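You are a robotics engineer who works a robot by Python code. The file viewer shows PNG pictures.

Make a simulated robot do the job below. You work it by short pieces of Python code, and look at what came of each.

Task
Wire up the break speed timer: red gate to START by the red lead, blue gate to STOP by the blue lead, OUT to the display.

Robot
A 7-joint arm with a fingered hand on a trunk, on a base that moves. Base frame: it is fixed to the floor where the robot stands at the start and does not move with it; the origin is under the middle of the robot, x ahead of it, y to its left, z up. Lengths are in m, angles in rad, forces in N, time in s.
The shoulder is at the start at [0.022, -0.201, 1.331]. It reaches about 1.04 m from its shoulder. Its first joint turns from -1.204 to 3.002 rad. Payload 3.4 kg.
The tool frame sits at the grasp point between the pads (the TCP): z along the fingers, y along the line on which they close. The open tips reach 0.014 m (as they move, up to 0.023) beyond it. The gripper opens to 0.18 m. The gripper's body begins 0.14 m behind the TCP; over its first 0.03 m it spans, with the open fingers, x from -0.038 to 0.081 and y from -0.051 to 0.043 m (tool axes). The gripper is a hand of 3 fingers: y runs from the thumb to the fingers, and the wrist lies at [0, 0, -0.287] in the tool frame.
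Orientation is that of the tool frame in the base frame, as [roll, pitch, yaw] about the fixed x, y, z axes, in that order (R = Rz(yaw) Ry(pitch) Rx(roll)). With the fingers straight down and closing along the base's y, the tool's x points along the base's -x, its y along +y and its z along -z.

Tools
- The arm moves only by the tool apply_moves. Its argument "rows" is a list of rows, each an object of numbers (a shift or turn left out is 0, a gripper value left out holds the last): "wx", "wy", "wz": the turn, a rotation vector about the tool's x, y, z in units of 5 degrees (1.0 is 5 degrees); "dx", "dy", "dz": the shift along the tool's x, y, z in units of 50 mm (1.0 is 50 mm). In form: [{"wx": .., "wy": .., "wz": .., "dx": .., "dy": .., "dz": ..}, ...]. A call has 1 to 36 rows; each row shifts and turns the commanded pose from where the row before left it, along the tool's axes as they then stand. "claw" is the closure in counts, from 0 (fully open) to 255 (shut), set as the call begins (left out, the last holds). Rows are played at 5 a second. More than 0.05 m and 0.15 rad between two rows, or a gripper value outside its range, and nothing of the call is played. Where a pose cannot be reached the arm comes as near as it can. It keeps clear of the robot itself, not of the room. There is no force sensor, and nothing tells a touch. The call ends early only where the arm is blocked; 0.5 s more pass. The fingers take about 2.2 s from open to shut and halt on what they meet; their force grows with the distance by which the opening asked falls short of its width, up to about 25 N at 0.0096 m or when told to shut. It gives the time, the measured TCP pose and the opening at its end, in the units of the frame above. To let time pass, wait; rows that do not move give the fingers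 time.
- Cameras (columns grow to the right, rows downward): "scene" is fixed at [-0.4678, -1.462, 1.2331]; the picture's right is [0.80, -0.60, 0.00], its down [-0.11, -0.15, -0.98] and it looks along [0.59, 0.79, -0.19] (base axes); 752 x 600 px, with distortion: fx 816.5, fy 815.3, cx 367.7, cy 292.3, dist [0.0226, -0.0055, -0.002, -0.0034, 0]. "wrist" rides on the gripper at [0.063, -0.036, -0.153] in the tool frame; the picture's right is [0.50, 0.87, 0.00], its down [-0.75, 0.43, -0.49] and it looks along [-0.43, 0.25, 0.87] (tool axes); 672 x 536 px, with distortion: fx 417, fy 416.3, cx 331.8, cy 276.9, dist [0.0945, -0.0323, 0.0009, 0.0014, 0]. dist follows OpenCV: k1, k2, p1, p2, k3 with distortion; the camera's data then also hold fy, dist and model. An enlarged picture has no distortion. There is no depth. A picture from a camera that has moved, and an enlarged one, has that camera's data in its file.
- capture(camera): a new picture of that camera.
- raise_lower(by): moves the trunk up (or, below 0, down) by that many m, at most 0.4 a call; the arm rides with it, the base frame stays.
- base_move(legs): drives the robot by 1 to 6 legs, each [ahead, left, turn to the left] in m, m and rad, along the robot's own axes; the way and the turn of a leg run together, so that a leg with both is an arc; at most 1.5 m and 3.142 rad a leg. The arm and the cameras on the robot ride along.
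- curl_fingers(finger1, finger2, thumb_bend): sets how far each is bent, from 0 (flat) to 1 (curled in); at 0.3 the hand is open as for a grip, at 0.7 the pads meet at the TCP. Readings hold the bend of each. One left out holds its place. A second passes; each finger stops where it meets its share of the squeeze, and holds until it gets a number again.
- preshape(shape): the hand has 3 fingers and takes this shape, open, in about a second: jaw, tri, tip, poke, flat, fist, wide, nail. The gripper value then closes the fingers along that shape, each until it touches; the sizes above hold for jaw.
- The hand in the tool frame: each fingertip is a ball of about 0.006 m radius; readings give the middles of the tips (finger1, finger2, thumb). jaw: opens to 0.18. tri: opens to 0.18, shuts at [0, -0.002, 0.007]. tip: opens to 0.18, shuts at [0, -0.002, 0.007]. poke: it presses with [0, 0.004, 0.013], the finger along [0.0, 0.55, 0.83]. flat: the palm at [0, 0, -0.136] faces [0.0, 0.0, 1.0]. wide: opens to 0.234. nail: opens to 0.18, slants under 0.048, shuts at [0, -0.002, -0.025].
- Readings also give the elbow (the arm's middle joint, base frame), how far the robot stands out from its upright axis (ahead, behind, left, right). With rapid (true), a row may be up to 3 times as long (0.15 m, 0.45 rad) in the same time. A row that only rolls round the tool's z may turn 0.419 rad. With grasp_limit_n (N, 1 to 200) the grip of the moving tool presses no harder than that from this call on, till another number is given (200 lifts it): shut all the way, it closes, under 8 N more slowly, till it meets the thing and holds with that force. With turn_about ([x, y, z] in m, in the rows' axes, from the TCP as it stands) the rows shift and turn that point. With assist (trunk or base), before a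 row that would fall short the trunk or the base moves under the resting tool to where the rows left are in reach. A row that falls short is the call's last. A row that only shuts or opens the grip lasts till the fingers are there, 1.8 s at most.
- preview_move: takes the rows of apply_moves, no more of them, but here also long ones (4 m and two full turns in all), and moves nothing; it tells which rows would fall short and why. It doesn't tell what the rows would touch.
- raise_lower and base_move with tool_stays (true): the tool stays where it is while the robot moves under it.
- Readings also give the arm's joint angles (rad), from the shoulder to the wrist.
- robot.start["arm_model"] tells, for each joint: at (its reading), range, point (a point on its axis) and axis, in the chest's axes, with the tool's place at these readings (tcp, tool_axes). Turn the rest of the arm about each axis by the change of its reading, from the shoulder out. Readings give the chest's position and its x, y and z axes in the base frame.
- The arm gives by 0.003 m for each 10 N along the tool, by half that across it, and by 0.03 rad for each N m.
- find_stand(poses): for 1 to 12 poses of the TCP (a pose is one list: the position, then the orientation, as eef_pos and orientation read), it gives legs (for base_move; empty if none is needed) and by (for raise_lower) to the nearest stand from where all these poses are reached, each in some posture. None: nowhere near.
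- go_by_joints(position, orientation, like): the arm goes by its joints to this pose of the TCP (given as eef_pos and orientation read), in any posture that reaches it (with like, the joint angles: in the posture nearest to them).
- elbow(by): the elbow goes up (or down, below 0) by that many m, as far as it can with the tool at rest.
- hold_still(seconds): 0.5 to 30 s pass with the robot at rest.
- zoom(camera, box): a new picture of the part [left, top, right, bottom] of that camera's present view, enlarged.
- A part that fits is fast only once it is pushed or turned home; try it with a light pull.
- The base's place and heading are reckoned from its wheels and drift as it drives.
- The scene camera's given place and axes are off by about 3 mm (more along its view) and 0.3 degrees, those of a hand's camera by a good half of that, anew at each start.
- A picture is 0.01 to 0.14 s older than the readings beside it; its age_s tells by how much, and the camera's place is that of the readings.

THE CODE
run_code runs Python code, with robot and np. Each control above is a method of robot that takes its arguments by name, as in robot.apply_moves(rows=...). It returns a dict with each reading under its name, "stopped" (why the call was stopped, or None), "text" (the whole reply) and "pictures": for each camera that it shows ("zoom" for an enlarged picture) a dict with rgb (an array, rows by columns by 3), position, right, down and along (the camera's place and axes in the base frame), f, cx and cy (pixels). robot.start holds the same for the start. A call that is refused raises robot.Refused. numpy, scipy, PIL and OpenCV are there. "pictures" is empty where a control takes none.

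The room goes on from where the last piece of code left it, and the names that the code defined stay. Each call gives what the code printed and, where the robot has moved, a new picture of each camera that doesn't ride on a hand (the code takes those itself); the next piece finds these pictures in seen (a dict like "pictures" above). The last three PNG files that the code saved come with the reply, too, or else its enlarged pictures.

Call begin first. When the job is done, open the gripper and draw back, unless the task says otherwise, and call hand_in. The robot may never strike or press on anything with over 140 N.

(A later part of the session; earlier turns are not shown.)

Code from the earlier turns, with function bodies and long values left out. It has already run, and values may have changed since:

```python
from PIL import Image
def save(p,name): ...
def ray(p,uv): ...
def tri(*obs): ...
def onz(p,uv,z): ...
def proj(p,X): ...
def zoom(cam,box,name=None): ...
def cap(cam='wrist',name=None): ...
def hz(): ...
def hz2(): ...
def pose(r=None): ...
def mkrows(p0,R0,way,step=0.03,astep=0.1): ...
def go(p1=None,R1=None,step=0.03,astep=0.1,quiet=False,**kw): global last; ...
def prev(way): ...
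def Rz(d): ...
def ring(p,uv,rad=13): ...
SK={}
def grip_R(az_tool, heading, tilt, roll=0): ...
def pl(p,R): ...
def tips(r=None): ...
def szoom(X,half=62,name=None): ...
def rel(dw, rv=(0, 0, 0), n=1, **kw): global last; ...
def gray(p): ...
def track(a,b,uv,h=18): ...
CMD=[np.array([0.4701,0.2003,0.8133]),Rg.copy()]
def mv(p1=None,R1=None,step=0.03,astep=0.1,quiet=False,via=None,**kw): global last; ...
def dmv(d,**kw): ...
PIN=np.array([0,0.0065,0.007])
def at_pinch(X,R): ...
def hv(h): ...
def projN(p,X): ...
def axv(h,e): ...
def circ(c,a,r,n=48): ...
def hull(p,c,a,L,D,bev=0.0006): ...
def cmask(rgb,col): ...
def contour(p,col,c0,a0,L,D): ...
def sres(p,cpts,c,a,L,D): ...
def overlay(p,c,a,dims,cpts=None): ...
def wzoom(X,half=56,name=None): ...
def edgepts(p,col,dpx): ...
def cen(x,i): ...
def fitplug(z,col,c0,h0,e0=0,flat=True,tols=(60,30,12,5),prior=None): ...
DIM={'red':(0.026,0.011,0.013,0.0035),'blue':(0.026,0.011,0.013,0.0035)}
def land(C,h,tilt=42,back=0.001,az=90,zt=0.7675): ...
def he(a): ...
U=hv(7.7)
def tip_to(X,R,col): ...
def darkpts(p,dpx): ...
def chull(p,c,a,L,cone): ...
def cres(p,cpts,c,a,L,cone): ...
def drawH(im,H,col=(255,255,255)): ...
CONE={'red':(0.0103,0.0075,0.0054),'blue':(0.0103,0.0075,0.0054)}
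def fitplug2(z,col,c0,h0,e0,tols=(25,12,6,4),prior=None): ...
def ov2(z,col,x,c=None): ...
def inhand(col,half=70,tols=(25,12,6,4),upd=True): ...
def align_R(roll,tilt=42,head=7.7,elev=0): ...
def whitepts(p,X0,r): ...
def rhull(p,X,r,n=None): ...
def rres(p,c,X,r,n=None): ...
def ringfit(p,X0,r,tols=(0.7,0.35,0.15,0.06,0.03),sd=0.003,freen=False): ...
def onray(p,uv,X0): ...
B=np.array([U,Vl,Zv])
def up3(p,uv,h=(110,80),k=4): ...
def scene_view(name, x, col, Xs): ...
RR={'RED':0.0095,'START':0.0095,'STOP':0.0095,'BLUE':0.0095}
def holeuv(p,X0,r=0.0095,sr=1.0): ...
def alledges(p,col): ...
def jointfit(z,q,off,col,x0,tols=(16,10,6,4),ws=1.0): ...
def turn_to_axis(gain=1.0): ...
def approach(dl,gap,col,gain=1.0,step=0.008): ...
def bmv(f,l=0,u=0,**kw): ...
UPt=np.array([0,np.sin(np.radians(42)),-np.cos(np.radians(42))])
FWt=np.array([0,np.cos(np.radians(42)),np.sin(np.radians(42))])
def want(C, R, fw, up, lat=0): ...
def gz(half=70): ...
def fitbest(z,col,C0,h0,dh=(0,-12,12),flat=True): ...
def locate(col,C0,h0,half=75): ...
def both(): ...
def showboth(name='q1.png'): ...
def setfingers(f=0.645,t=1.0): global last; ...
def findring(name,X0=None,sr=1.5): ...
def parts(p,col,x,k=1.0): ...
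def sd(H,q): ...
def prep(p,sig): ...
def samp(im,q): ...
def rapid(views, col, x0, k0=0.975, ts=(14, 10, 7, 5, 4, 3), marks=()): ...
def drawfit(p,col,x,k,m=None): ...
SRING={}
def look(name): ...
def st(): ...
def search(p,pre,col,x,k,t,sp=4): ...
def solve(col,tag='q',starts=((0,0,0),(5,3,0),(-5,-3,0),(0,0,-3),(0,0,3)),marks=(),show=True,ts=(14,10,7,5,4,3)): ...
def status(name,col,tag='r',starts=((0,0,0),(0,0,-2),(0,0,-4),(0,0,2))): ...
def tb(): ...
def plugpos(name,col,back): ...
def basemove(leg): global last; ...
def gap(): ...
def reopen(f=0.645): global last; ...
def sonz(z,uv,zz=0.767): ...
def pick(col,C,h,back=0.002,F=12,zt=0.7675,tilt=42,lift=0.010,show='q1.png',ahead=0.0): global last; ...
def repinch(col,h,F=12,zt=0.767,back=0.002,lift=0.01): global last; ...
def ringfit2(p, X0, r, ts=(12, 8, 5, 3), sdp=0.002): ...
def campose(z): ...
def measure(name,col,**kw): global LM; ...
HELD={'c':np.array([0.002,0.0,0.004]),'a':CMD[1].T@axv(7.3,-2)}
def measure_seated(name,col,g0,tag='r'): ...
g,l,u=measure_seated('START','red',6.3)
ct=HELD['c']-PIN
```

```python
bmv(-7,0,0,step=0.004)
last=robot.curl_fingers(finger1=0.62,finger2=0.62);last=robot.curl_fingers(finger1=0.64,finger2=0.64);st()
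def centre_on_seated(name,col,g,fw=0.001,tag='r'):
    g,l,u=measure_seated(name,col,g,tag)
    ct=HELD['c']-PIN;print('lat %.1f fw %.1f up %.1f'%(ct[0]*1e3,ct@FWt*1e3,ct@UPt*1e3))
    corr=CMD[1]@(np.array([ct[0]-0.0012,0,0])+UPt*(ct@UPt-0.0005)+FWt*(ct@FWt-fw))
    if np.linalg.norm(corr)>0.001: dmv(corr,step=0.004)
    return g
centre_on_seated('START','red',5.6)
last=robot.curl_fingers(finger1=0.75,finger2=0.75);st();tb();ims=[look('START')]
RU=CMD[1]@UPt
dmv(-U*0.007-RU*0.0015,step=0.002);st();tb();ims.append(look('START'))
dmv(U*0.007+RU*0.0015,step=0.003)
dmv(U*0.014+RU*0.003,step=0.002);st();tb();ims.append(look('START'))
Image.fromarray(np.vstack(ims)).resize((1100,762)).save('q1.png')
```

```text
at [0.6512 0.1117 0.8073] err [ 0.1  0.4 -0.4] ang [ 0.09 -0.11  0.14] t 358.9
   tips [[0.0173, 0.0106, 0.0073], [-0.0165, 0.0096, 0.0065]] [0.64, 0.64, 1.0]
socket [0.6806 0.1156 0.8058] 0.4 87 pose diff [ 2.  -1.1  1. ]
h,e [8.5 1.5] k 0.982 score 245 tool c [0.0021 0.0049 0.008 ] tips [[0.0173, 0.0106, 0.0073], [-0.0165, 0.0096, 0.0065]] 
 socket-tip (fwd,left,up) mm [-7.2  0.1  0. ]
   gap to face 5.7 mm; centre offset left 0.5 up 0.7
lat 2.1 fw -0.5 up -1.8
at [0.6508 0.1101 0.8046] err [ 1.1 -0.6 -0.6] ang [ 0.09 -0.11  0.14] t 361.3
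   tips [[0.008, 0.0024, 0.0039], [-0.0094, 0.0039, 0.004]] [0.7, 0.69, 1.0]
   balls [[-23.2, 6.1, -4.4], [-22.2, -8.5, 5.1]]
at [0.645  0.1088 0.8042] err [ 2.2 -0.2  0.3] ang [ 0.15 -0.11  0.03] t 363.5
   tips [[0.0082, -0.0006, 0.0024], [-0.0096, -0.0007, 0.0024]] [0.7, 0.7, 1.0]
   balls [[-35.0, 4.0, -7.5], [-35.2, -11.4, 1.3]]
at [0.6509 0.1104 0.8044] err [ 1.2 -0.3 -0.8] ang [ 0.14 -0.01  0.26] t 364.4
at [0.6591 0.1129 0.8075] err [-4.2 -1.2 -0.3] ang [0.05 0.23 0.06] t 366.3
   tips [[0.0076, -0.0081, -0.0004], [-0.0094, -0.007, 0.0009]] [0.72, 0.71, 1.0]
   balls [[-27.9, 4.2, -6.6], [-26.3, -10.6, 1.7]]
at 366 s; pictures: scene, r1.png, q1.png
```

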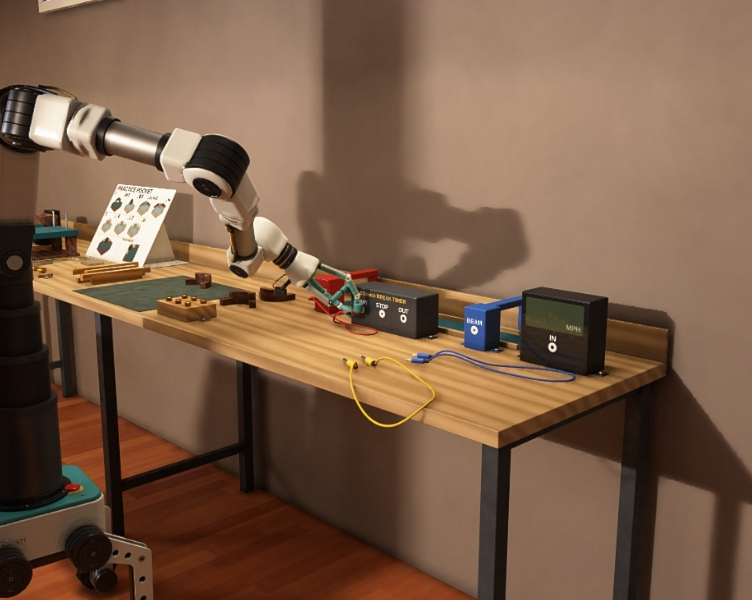

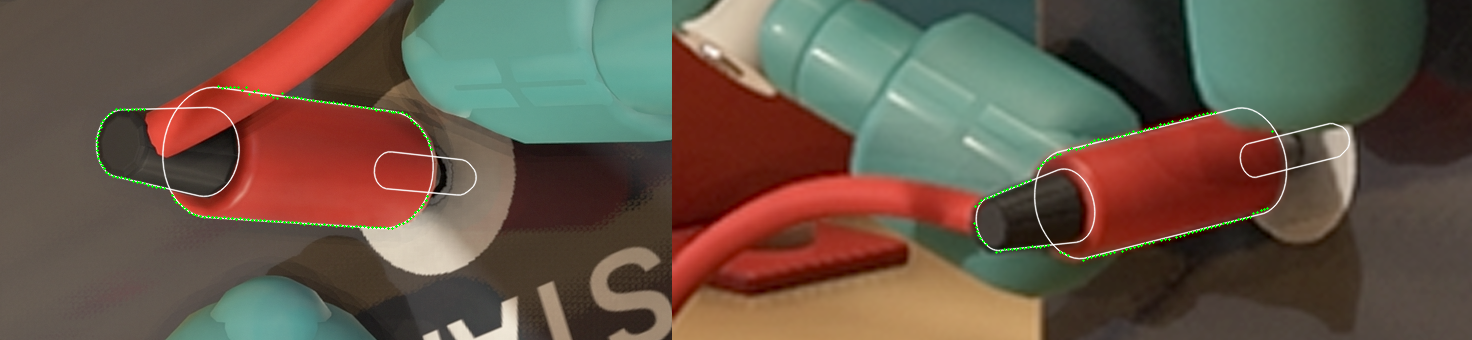

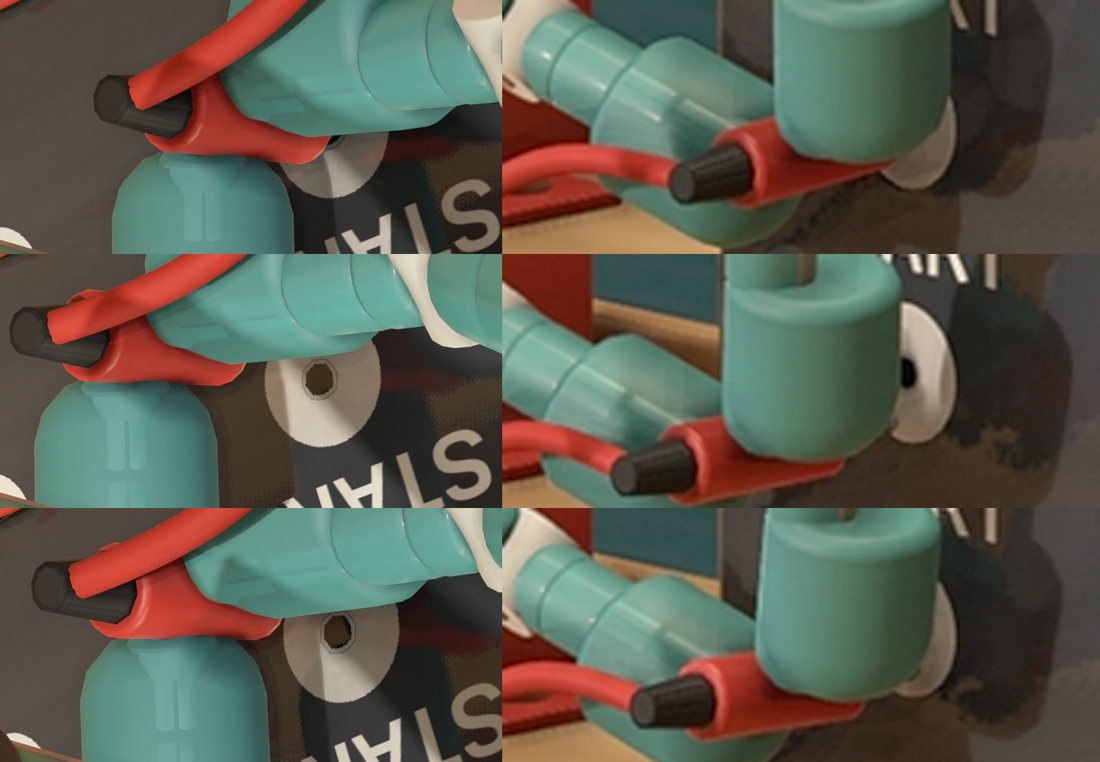

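```python
r=dmv(-U*0.018-RU*0.003)
import inspect
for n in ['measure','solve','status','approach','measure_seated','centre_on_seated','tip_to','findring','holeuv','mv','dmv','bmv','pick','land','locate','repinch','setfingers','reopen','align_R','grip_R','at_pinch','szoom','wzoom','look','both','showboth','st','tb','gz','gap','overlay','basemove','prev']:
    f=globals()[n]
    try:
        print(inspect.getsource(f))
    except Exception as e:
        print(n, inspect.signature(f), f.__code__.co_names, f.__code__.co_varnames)
print(HELD, SRING, SK, RR, DIM, CONE, PIN, FWt, UPt)
```

```text
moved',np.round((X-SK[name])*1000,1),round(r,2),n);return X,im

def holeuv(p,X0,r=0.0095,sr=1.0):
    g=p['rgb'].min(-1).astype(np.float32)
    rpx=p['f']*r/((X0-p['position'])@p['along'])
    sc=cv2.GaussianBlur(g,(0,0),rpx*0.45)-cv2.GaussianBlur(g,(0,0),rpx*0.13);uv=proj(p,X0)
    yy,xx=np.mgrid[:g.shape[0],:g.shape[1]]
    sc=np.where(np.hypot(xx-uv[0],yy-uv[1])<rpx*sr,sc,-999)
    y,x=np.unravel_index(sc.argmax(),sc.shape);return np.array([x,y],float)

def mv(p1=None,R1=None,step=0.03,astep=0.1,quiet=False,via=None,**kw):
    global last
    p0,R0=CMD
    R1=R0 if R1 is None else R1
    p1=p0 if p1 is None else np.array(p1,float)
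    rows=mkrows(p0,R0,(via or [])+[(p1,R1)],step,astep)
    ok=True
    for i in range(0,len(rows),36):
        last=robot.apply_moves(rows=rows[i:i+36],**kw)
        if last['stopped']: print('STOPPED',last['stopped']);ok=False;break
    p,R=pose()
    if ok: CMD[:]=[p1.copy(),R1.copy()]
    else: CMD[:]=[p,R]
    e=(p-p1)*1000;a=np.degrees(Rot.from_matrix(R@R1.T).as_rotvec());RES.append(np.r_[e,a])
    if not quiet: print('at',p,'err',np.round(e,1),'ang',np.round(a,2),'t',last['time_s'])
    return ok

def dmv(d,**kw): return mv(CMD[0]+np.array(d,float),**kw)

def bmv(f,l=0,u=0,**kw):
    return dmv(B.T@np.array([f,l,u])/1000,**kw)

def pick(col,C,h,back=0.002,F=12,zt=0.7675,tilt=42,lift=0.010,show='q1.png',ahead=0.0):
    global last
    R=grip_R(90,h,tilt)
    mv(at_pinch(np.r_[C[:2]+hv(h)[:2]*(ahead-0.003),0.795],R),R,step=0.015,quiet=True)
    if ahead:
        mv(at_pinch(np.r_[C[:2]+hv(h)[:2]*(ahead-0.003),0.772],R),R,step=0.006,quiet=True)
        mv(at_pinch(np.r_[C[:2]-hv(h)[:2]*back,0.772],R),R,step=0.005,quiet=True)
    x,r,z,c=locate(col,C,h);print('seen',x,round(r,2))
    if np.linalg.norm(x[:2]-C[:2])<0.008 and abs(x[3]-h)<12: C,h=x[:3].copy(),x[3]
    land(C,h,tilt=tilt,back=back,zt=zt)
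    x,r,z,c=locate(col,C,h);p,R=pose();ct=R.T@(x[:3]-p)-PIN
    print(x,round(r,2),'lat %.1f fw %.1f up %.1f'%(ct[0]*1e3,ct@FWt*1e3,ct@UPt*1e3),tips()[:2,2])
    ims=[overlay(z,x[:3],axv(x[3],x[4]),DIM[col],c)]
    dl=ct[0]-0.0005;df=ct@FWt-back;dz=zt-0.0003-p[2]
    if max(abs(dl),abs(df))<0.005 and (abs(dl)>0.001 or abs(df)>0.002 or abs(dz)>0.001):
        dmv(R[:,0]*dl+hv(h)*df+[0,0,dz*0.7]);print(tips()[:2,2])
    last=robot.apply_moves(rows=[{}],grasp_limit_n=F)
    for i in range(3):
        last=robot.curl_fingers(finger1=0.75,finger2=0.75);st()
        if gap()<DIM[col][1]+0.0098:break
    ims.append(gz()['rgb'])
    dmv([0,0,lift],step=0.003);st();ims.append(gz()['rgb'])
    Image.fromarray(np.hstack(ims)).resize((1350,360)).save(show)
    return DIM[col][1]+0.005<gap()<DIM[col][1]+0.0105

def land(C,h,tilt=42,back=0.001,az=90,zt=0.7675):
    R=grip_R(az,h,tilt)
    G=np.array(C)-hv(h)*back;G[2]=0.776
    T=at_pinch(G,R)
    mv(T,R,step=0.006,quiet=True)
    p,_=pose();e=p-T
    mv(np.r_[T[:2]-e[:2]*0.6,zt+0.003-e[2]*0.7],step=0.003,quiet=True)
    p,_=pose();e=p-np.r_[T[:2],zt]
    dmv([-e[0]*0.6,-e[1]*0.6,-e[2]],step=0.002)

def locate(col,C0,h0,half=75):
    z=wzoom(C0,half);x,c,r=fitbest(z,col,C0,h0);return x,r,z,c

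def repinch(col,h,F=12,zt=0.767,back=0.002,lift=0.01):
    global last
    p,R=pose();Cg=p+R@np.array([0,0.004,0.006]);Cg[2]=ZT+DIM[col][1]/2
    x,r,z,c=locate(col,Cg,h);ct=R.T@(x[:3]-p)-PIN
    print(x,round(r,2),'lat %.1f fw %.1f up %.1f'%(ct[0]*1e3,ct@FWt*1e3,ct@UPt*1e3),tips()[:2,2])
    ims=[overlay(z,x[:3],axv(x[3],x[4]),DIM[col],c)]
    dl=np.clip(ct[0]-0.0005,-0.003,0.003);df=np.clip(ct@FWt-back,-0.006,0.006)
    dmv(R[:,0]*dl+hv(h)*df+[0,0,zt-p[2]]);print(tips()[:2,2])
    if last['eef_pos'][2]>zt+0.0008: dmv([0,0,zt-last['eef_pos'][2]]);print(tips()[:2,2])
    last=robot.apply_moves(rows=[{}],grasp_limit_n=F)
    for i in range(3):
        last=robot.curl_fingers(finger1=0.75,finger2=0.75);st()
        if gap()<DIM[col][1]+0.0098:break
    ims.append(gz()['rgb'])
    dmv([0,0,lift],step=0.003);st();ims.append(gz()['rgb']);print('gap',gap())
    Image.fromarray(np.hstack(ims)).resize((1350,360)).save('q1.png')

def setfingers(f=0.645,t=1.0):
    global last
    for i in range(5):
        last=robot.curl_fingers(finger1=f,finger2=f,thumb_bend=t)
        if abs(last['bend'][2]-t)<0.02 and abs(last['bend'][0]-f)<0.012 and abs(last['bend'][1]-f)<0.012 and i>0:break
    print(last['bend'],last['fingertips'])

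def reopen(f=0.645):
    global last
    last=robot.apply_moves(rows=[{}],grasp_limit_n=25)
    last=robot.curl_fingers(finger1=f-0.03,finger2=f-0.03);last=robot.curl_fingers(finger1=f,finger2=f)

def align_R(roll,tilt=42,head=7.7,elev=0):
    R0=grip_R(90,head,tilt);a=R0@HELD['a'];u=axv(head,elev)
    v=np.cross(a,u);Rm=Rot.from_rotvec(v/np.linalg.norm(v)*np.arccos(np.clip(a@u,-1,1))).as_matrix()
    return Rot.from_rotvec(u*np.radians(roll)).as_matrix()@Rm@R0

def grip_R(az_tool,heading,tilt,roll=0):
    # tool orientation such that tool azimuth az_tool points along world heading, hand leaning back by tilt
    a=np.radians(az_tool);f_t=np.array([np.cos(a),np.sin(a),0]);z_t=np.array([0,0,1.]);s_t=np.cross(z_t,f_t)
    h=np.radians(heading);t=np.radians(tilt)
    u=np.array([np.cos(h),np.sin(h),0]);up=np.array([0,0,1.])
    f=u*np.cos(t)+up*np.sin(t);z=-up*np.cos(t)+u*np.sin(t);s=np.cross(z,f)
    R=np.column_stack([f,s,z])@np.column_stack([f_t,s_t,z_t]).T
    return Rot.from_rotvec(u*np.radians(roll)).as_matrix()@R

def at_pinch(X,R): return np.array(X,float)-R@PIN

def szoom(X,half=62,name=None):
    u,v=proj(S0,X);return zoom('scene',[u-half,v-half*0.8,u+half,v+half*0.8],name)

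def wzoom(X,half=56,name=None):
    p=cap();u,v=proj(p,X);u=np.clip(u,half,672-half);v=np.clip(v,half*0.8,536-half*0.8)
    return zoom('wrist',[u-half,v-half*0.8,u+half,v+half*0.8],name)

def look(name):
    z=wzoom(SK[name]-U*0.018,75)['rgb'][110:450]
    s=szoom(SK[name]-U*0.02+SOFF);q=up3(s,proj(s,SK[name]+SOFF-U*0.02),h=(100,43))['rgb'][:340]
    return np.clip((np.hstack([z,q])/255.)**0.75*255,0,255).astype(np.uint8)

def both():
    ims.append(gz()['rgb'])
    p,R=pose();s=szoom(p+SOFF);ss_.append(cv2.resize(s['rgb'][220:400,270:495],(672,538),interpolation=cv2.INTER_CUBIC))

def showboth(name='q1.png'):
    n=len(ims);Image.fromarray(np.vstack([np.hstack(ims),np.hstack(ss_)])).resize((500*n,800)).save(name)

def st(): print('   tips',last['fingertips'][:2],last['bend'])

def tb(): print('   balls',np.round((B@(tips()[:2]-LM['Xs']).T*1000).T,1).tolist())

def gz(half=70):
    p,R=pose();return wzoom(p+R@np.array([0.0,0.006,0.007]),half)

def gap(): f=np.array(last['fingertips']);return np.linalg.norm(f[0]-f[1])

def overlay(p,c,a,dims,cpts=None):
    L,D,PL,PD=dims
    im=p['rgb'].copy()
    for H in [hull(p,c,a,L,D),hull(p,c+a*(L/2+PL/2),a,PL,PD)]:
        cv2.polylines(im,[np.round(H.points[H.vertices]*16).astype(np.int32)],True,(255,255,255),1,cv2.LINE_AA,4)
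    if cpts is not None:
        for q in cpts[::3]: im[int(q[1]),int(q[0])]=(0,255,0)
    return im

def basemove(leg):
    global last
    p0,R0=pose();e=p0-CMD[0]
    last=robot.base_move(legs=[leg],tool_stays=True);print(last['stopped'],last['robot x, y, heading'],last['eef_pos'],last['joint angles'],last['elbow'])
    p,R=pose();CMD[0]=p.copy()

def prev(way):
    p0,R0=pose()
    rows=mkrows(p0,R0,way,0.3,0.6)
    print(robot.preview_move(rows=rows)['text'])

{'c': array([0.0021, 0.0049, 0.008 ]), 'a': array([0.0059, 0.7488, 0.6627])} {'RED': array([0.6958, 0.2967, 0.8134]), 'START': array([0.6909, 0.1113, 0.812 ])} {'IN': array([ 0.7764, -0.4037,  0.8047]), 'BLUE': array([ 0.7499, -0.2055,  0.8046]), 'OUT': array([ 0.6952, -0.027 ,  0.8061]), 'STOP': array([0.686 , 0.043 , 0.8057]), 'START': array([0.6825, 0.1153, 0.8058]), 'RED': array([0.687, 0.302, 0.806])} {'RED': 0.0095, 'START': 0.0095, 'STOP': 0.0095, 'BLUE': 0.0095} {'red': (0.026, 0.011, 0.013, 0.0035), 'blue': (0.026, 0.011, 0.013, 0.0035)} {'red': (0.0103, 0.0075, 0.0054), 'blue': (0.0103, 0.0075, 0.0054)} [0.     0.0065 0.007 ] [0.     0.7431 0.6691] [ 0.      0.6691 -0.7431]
at 368 s; pictures: scene
```

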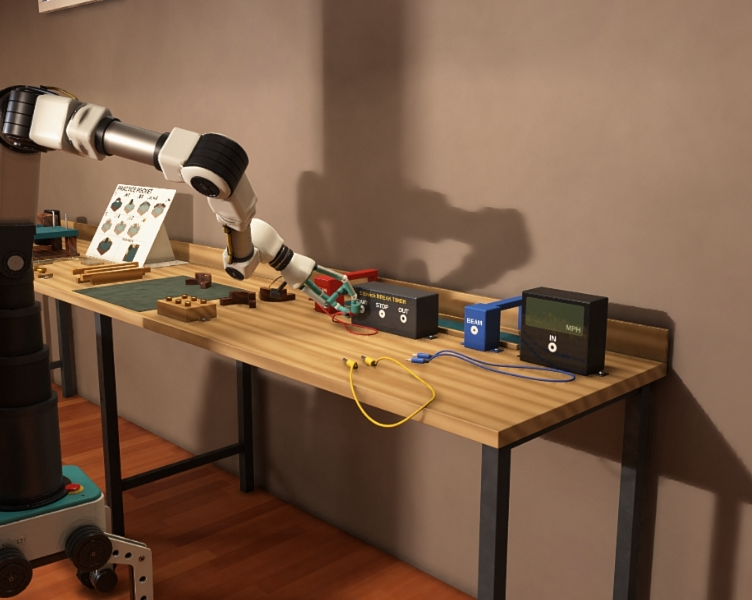

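```python
st();print(gap(),pose()[0],CMD[0])
Image.fromarray(look('START')).save('q1.png')
```

```text
   tips [[0.0077, -0.0029, 0.001], [-0.009, -0.0025, 0.0028]] [0.71, 0.71, 1.0]
0.016801488029338355 [0.6445 0.1098 0.8061] [0.6457 0.1102 0.8052]
at 368 s; pictures: q1.png
```

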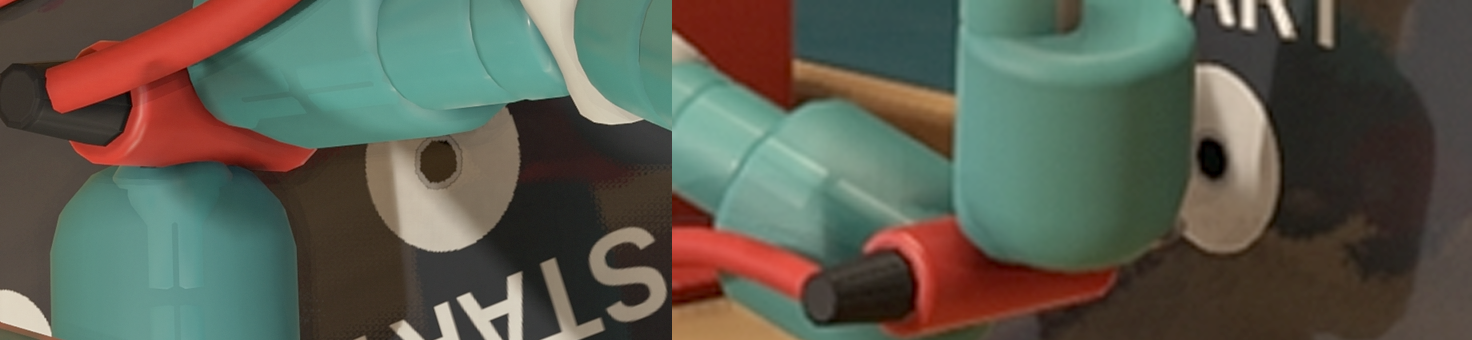

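```python
HELD['c']=np.array([0.001,-0.002,0.006]);HELD['a']=CMD[1].T@U
dl=measure('START','red',starts=((0,0,0),(5,3,0),(-5,-3,0),(0,0,-3),(0,0,3),(8,-5,0),(-8,5,0)))
print(B@(tips()[:2]-LM['x'][:3]).T*1000)
```

```text
socket [0.6813 0.1163 0.8058] 0.4 100 pose diff [ 1.9 -0.1  0.7]
h,e [ 8.1 -0.4] k 0.98 score 205 tool c [ 0.0017 -0.0031  0.0055] tips [[0.0077, -0.0029, 0.001], [-0.009, -0.0025, 0.0028]] 
 socket-tip (fwd,left,up) mm [8.  3.2 5.3]
[[-4.7617 -3.343 ]
 [ 7.2144 -7.7804]
 [-0.7949  6.6503]]
at 368 s; pictures: q1.png
```

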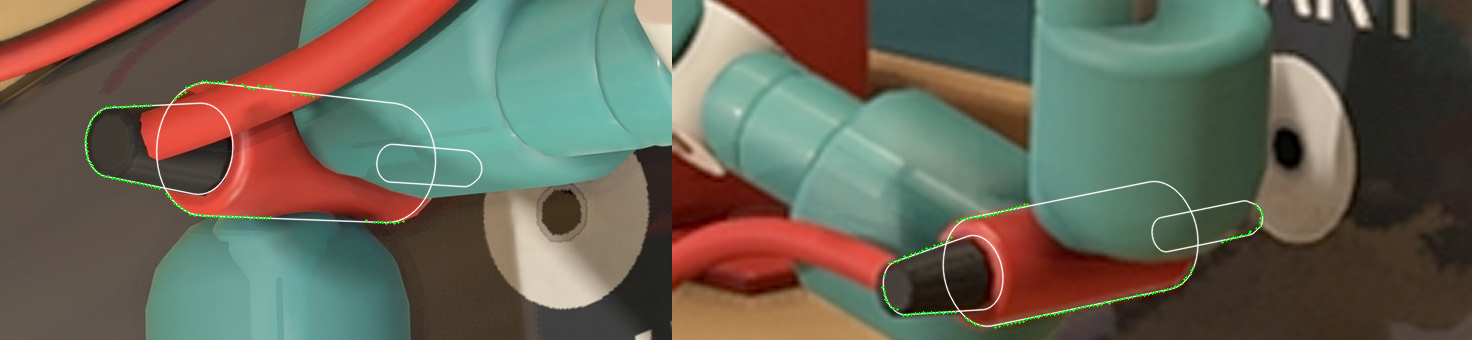

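```python
approach(dl,0.004,'red')
dl=measure('START','red');st()
```

```text
at [0.6483 0.1118 0.8115] err [-0.9 -2.2  1.2] ang [ 0.33 -0.25  0.06] t 369.2
socket [0.6824 0.1151 0.8062] 0.26 68 pose diff [1.2 0.2 1.1]
h,e [7.3 0.2] k 0.984 score 202 tool c [ 0.0014 -0.003   0.0061] tips [[0.0077, -0.0029, 0.001], [-0.009, -0.0025, 0.0028]] 
 socket-tip (fwd,left,up) mm [ 4.9  0.8 -0.2]
   tips [[0.0077, -0.0029, 0.001], [-0.009, -0.0025, 0.0028]] [0.71, 0.71, 1.0]
at 369 s; pictures: scene, q1.png
```

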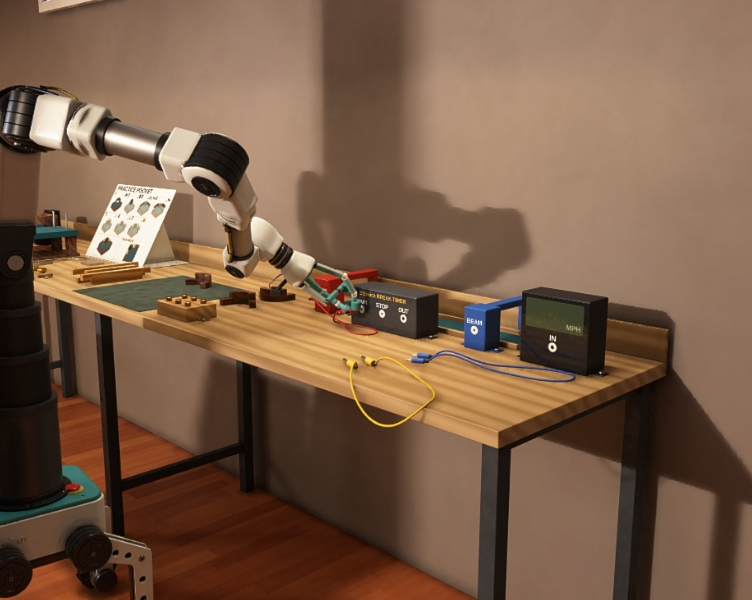

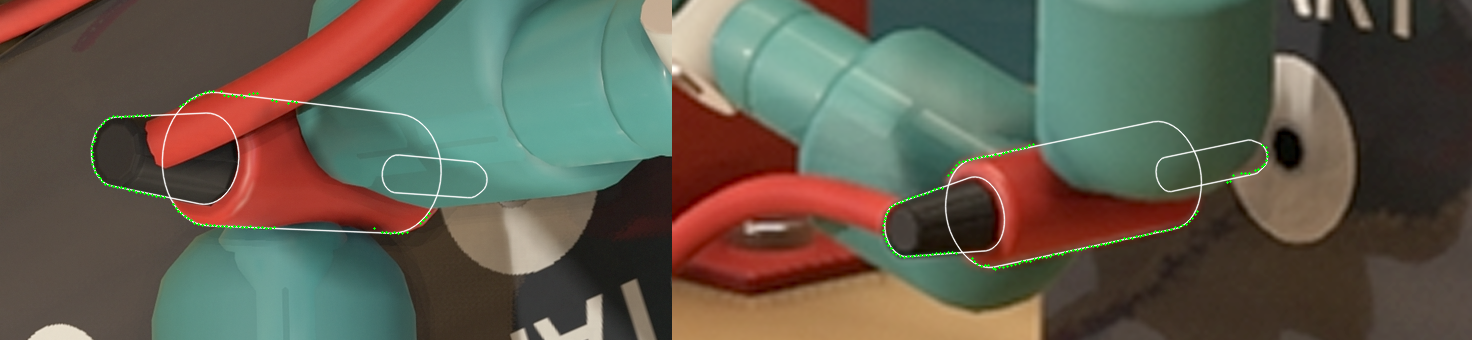

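```python
approach(dl,0.001,'red',gain=0.0)
dl=measure('START','red');st()
```

```text
at [0.6522 0.1133 0.81  ] err [-0.8 -2.  -0.2] ang [ 0.13 -0.02  0.03] t 369.7
socket [0.6827 0.116  0.8054] 0.15 66 pose diff [1.9 1.  1. ]
h,e [7.7 0.1] k 0.991 score 195 tool c [ 0.0015 -0.0028  0.0061] tips [[0.0077, -0.0029, 0.001], [-0.009, -0.0025, 0.0028]] 
 socket-tip (fwd,left,up) mm [ 0.4 -0.3  0.6]
   tips [[0.0077, -0.0029, 0.001], [-0.009, -0.0025, 0.0028]] [0.71, 0.71, 1.0]
at 370 s; pictures: scene, q1.png
```

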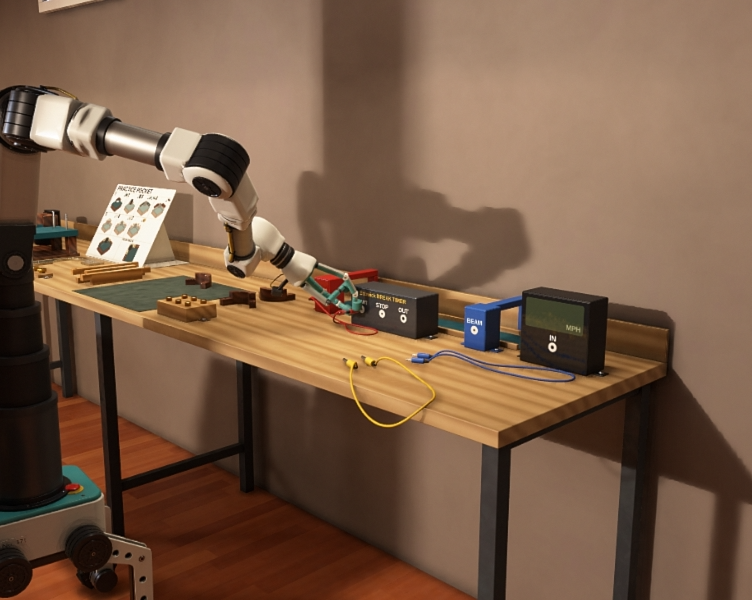

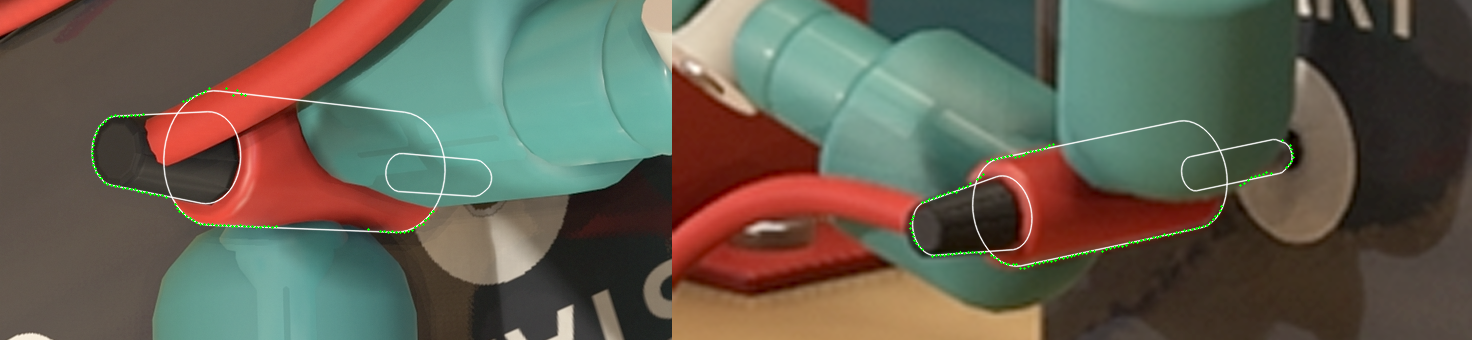

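```python
bmv(3.5,-0.2,0.5,step=0.002)
print(status('START','red'));st()
```

```text
at [0.6562 0.1143 0.8111] err [-0.3 -1.3  0.4] ang [ 0.13 -0.02 -0.08] t 370.6
socket [0.6826 0.1152 0.8063] 0.38 60 pose diff [1.  0.1 1.5]
h,e [ 6. -0.] k 0.991 score 185 tool c [ 0.0014 -0.0033  0.006 ] tips [[0.0077, -0.0029, 0.001], [-0.0088, -0.0027, 0.0031]] 
 socket-tip (fwd,left,up) mm [-2.5  0.3  0.2]
   gap to face 10.5 mm; centre offset left -0.5 up 0.2
(np.float64(10.520664844109813), np.float64(-0.4897126277349453), np.float64(0.1590936208615279))
   tips [[0.0077, -0.0029, 0.001], [-0.0088, -0.0027, 0.0031]] [0.71, 0.71, 1.0]
at 371 s; pictures: scene, r1.png
```

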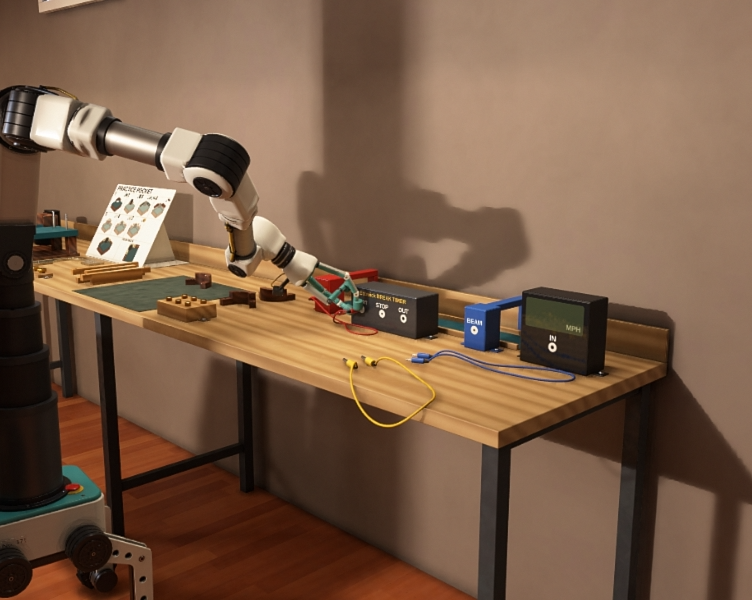

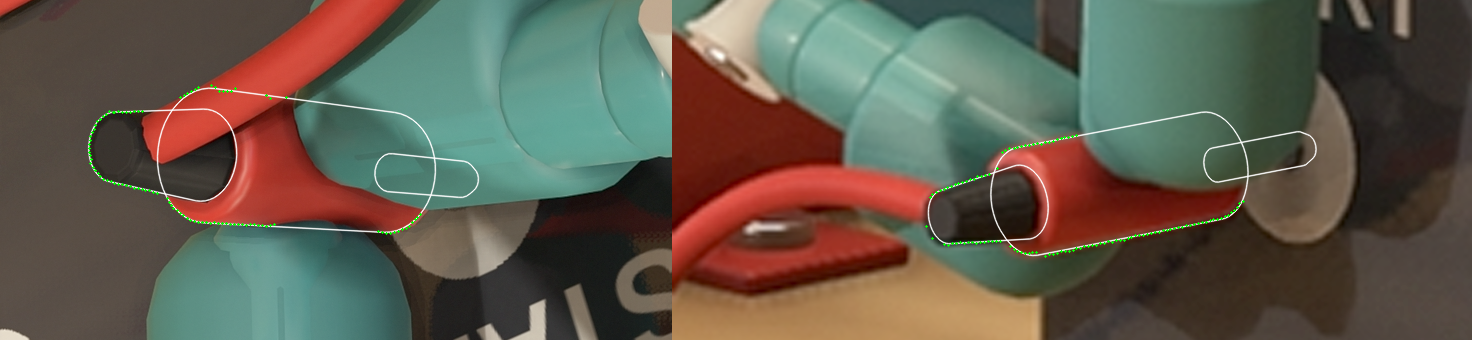

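```python
for i in range(2):
    bmv(3.5,-0.4,0.1,step=0.002)
    print(status('START','red'));st();print(gap())
```

```text
at [0.6569 0.1155 0.8113] err [-3.1 -0.2  0.5] ang [ 0.12  0.08 -0.03] t 371.4
socket [0.6836 0.1167 0.8072] 0.31 59 pose diff [3.7 1.  2.6]
h,e [ 5.9 -0. ] k 0.987 score 186 tool c [ 0.0012 -0.0042  0.0058] tips [[0.0075, -0.0035, 0.0019], [-0.0084, -0.0037, 0.0025]] 
 socket-tip (fwd,left,up) mm [-4.1  0.4  0.1]
   gap to face 8.9 mm; centre offset left -0.4 up 0.1
(np.float64(8.878190548121228), np.float64(-0.40158224617869887), np.float64(0.11342007320269687))
   tips [[0.0075, -0.0035, 0.0019], [-0.0084, -0.0037, 0.0025]] [0.71, 0.71, 1.0]
0.015912573644762805
at [0.6612 0.1164 0.8113] err [-2.3  0.7  0.4] ang [ 0.12  0.08 -0.03] t 372.0
socket [0.6824 0.115  0.8058] 0.38 41 pose diff [ 1.2 -1.6  0.8]
h,e [7.1 1. ] k 0.991 score 188 tool c [ 0.0013 -0.0046  0.0057] tips [[0.0075, -0.0035, 0.0019], [-0.0092, -0.0044, 0.0023]] 
 socket-tip (fwd,left,up) mm [-6.8  0.3  0.2]
   gap to face 6.2 mm; centre offset left -0.0 up 0.7
(np.float64(6.172698258112522), np.float64(-0.012479063387773314), np.float64(0.6833995594138775))
   tips [[0.0075, -0.0035, 0.0019], [-0.0092, -0.0044, 0.0023]] [0.71, 0.71, 1.0]
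0.016729016707505557
at 372 s; pictures: scene, r1.png
```

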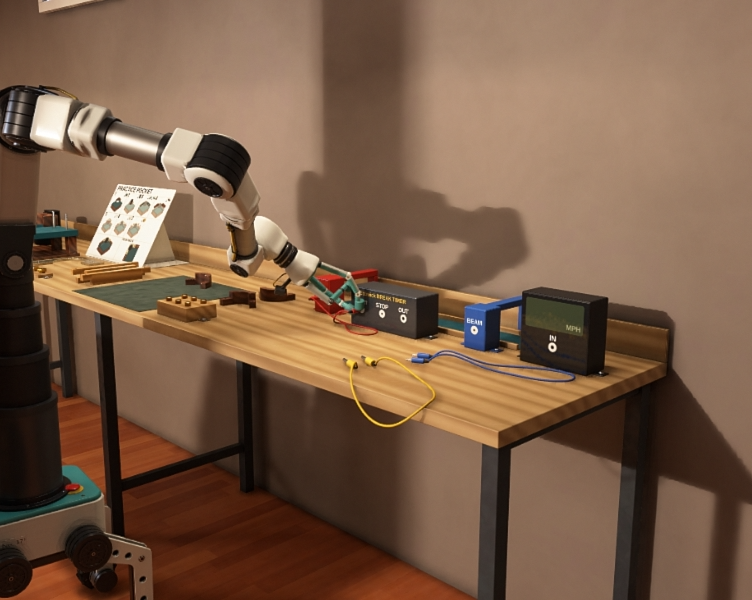

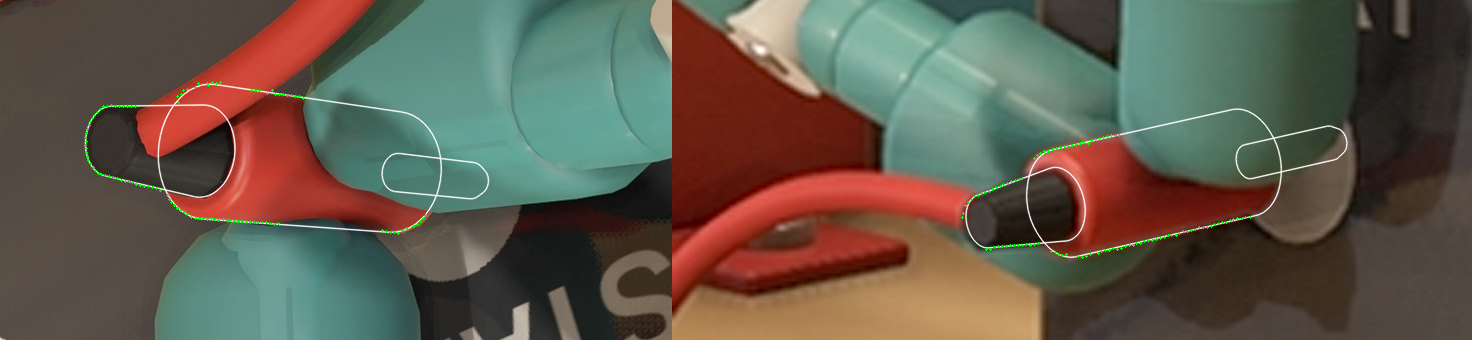

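```python
for i in range(2):
    bmv(3.0,-0.3,-0.3,step=0.002)
    print(status('START','red'));st();print(gap())
    if gap()<0.0145:break
```

```text
at [0.6633 0.1147 0.811 ] err [-3.2 -1.1  0.4] ang [ 0.12  0.08 -0.03] t 372.7
socket [0.6824 0.1154 0.8053] 0.11 40 pose diff [0.9 0.5 0.6]
h,e [7.8 1.7] k 0.993 score 186 tool c [ 0.0014 -0.0056  0.0052] tips [[0.0085, -0.0051, 0.0012], [-0.0092, -0.0044, 0.0023]] 
 socket-tip (fwd,left,up) mm [-7.4  0.3  0.2]
   gap to face 5.6 mm; centre offset left 0.3 up 1.0
(np.float64(5.574661391003758), np.float64(0.3104189687307922), np.float64(0.996923347616363))
   tips [[0.0085, -0.0051, 0.0012], [-0.0092, -0.0044, 0.0023]] [0.71, 0.71, 1.0]
0.01774795762897805
at [0.6655 0.1155 0.8122] err [-4.  -0.4  1.9] ang [ 0.12  0.08 -0.03] t 373.3
socket [0.683  0.1158 0.8066] 0.39 38 pose diff [1.7 0.6 0.7]
h,e [8.  2.3] k 0.992 score 195 tool c [ 0.0013 -0.0074  0.004 ] tips [[0.0078, -0.0067, 0.0008], [-0.0098, -0.0061, 0.001]] 
 socket-tip (fwd,left,up) mm [-7.7  0.2  0.1]
   gap to face 5.3 mm; centre offset left 0.4 up 1.2
(np.float64(5.270458722084694), np.float64(0.35428556840496783), np.float64(1.2103182814834357))
   tips [[0.0078, -0.0067, 0.0008], [-0.0098, -0.0061, 0.001]] [0.71, 0.71, 1.0]
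0.017611359970201048
at 373 s; pictures: scene, r1.png
```

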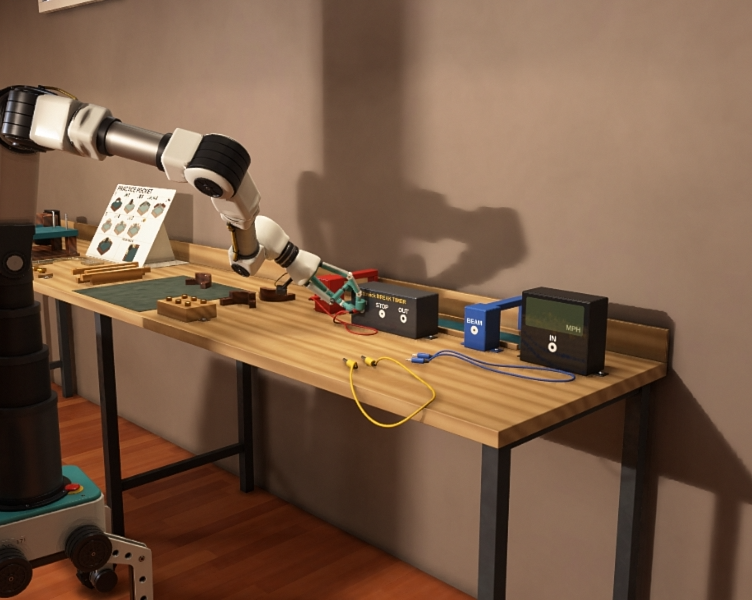

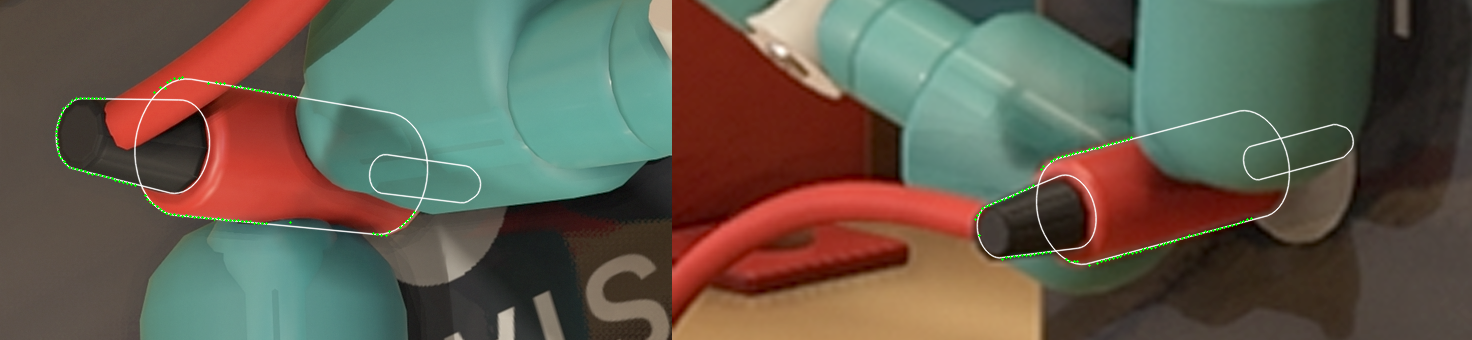

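```python
RU=CMD[1]@UPt
Ploaded0=CMD[0].copy()
for i in range(3):
    dmv(U*0.003+RU*0.0009,step=0.002)
    print(status('START','red'));st();print(gap())
    if gap()<0.0145:break
```

```text
at [0.6727 0.1196 0.8143] err [0.3 2.8 3.3] ang [ 0.23 -0.36  0.29] t 374.4
ring not seen 0.20958017609854096 21
socket [0.6825 0.1153 0.8058] 0.21 21 pose diff [ 2.6 -1.4  1.1]
h,e [8.3 2.9] k 0.953 score 96 tool c [ 0.0033 -0.0103  0.0006] tips [[0.0032, -0.0013, -0.0008], [-0.006, -0.0029, 0.001]] 
 socket-tip (fwd,left,up) mm [-12.2  -3.4  -2.8]
   gap to face 0.8 mm; centre offset left -3.1 up -1.4
(np.float64(0.804583569004123), np.float64(-3.0931768919218117), np.float64(-1.4418985329015532))
   tips [[0.0032, -0.0013, -0.0008], [-0.006, -0.0029, 0.001]] [0.72, 0.71, 1.0]
0.009509994742374992
at 374 s; pictures: scene, r1.png
```

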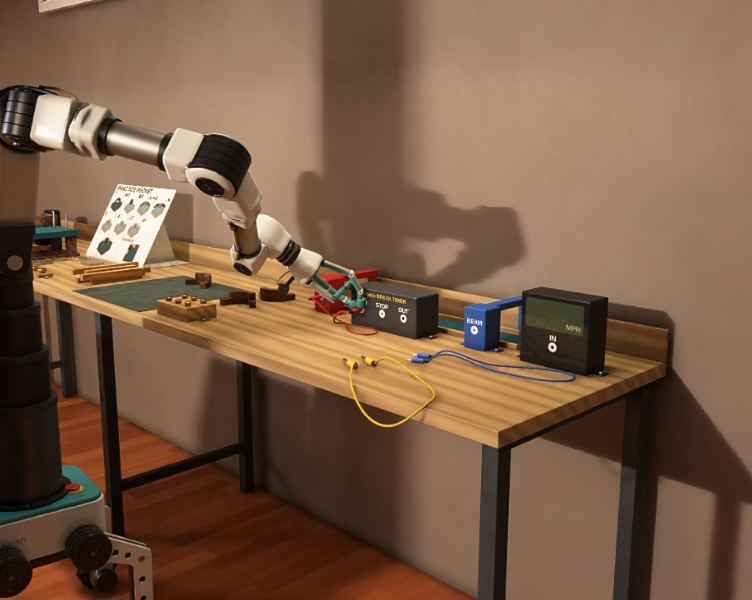

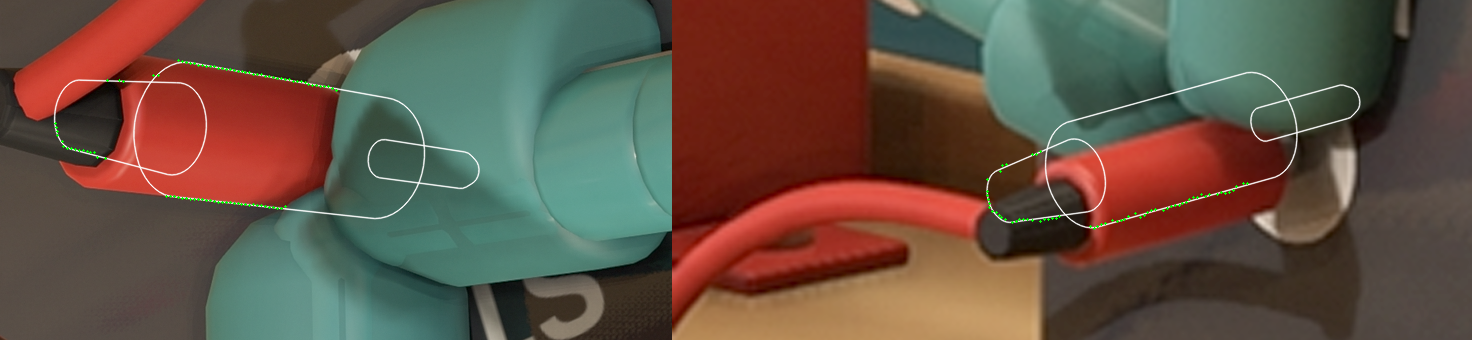

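```python
dmv(-U*0.012+RU*0.002,step=0.003)
reopen(0.645);st()
print(measure_seated('START','red',5.4))
print(HELD, (HELD['c']-PIN)@FWt,(HELD['c']-PIN)@UPt)
```

```text
at [0.6612 0.1166 0.8151] err [0.8 0.4 2.3] ang [ 0.16 -0.22  0.15] t 375.9
   tips [[0.0115, 0.0069, 0.0066], [-0.0125, 0.0082, 0.0068]] [0.67, 0.67, 1.0]
socket [0.6821 0.1168 0.807 ] 0.4 83 pose diff [2.7 1.1 1. ]
h,e [9.  1.7] k 0.983 score 256 tool c [ 0.0018 -0.0051  0.0063] tips [[0.0115, 0.0069, 0.0066], [-0.0125, 0.0082, 0.0068]] 
 socket-tip (fwd,left,up) mm [-7.8 -0.3 -0.2]
   gap to face 5.2 mm; centre offset left 0.3 up 0.6
(np.float64(5.19660762527057), np.float64(0.2613200727149467), np.float64(0.5583275724058145))
{'c': array([ 0.0018, -0.0051,  0.0063]), 'a': array([0.0187, 0.7517, 0.6592])} -0.009068619713689646 -0.007259797347402827
at 378 s; pictures: scene, r1.png
```

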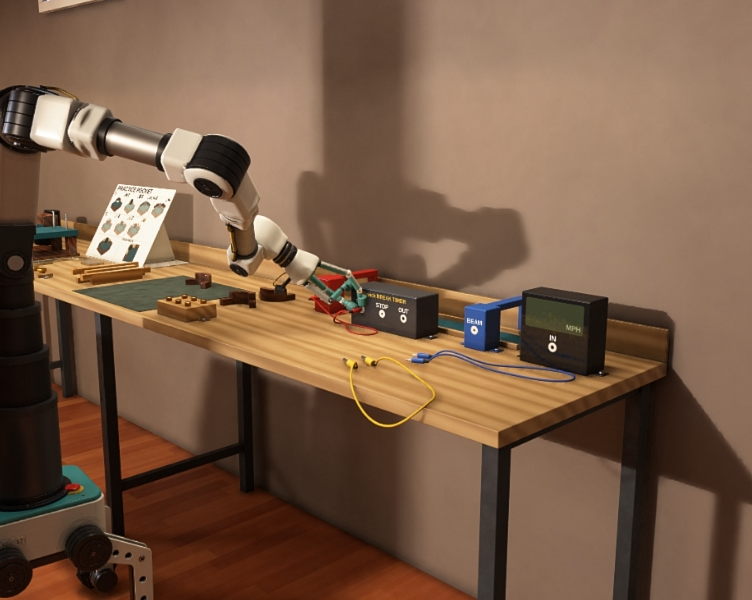

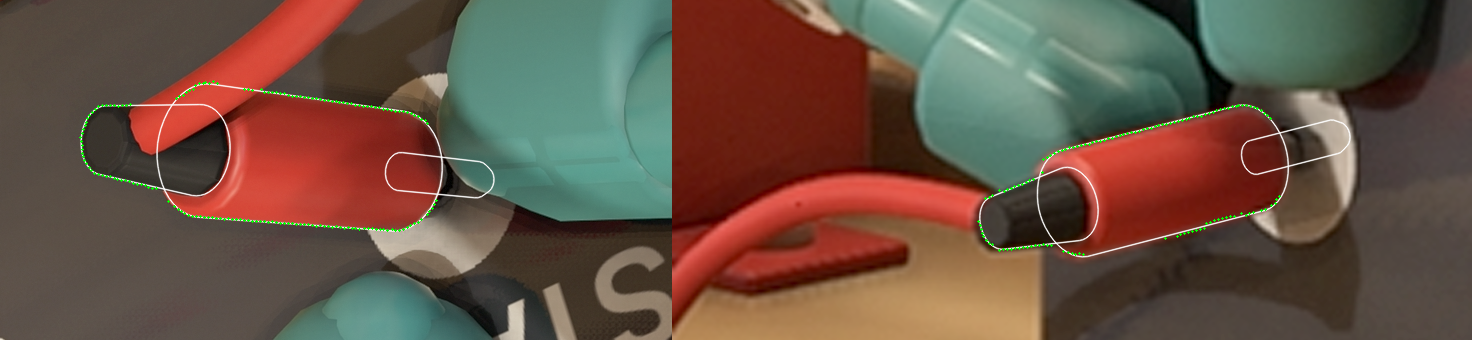

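```python
setfingers(0.645,1.0)
g=centre_on_seated('START','red',5.3,fw=0.003)
g=centre_on_seated('START','red',5.3,fw=0.003)
st()
```

```text
[0.64, 0.64, 1.0] [[0.0159, 0.0108, 0.0055], [-0.0172, 0.0087, 0.0085], [0.0001, 0.053, -0.0386]]
socket [0.6818 0.115  0.8067] 0.37 107 pose diff [ 1.  -1.   2.6]
h,e [8.8 1.6] k 0.978 score 253 tool c [ 0.002  -0.0044  0.0069] tips [[0.0159, 0.0108, 0.0055], [-0.0172, 0.0087, 0.0085]] 
 socket-tip (fwd,left,up) mm [-7.5 -0.3 -0.2]
   gap to face 5.5 mm; centre offset left 0.2 up 0.6
lat 2.0 fw -8.1 up -7.2
at [0.6492 0.111  0.8048] err [-0.7 -0.6 -0.6] ang [ 0.15 -0.12  0.09] t 382.6
socket [0.681  0.1162 0.8059] 0.34 93 pose diff [ 2.  -0.   1.1]
h,e [8.2 1.4] k 0.984 score 242 tool c [0.0011 0.0086 0.0085] tips [[0.0171, 0.0094, 0.0071], [-0.0167, 0.0106, 0.0084]] 
 socket-tip (fwd,left,up) mm [-7.9  0.3  0. ]
   gap to face 5.1 mm; centre offset left 0.5 up 0.7
lat 1.1 fw 2.6 up 0.3
   tips [[0.0171, 0.0094, 0.0071], [-0.0167, 0.0106, 0.0084]] [0.64, 0.64, 1.0]
at 383 s; pictures: scene, r1.png
```

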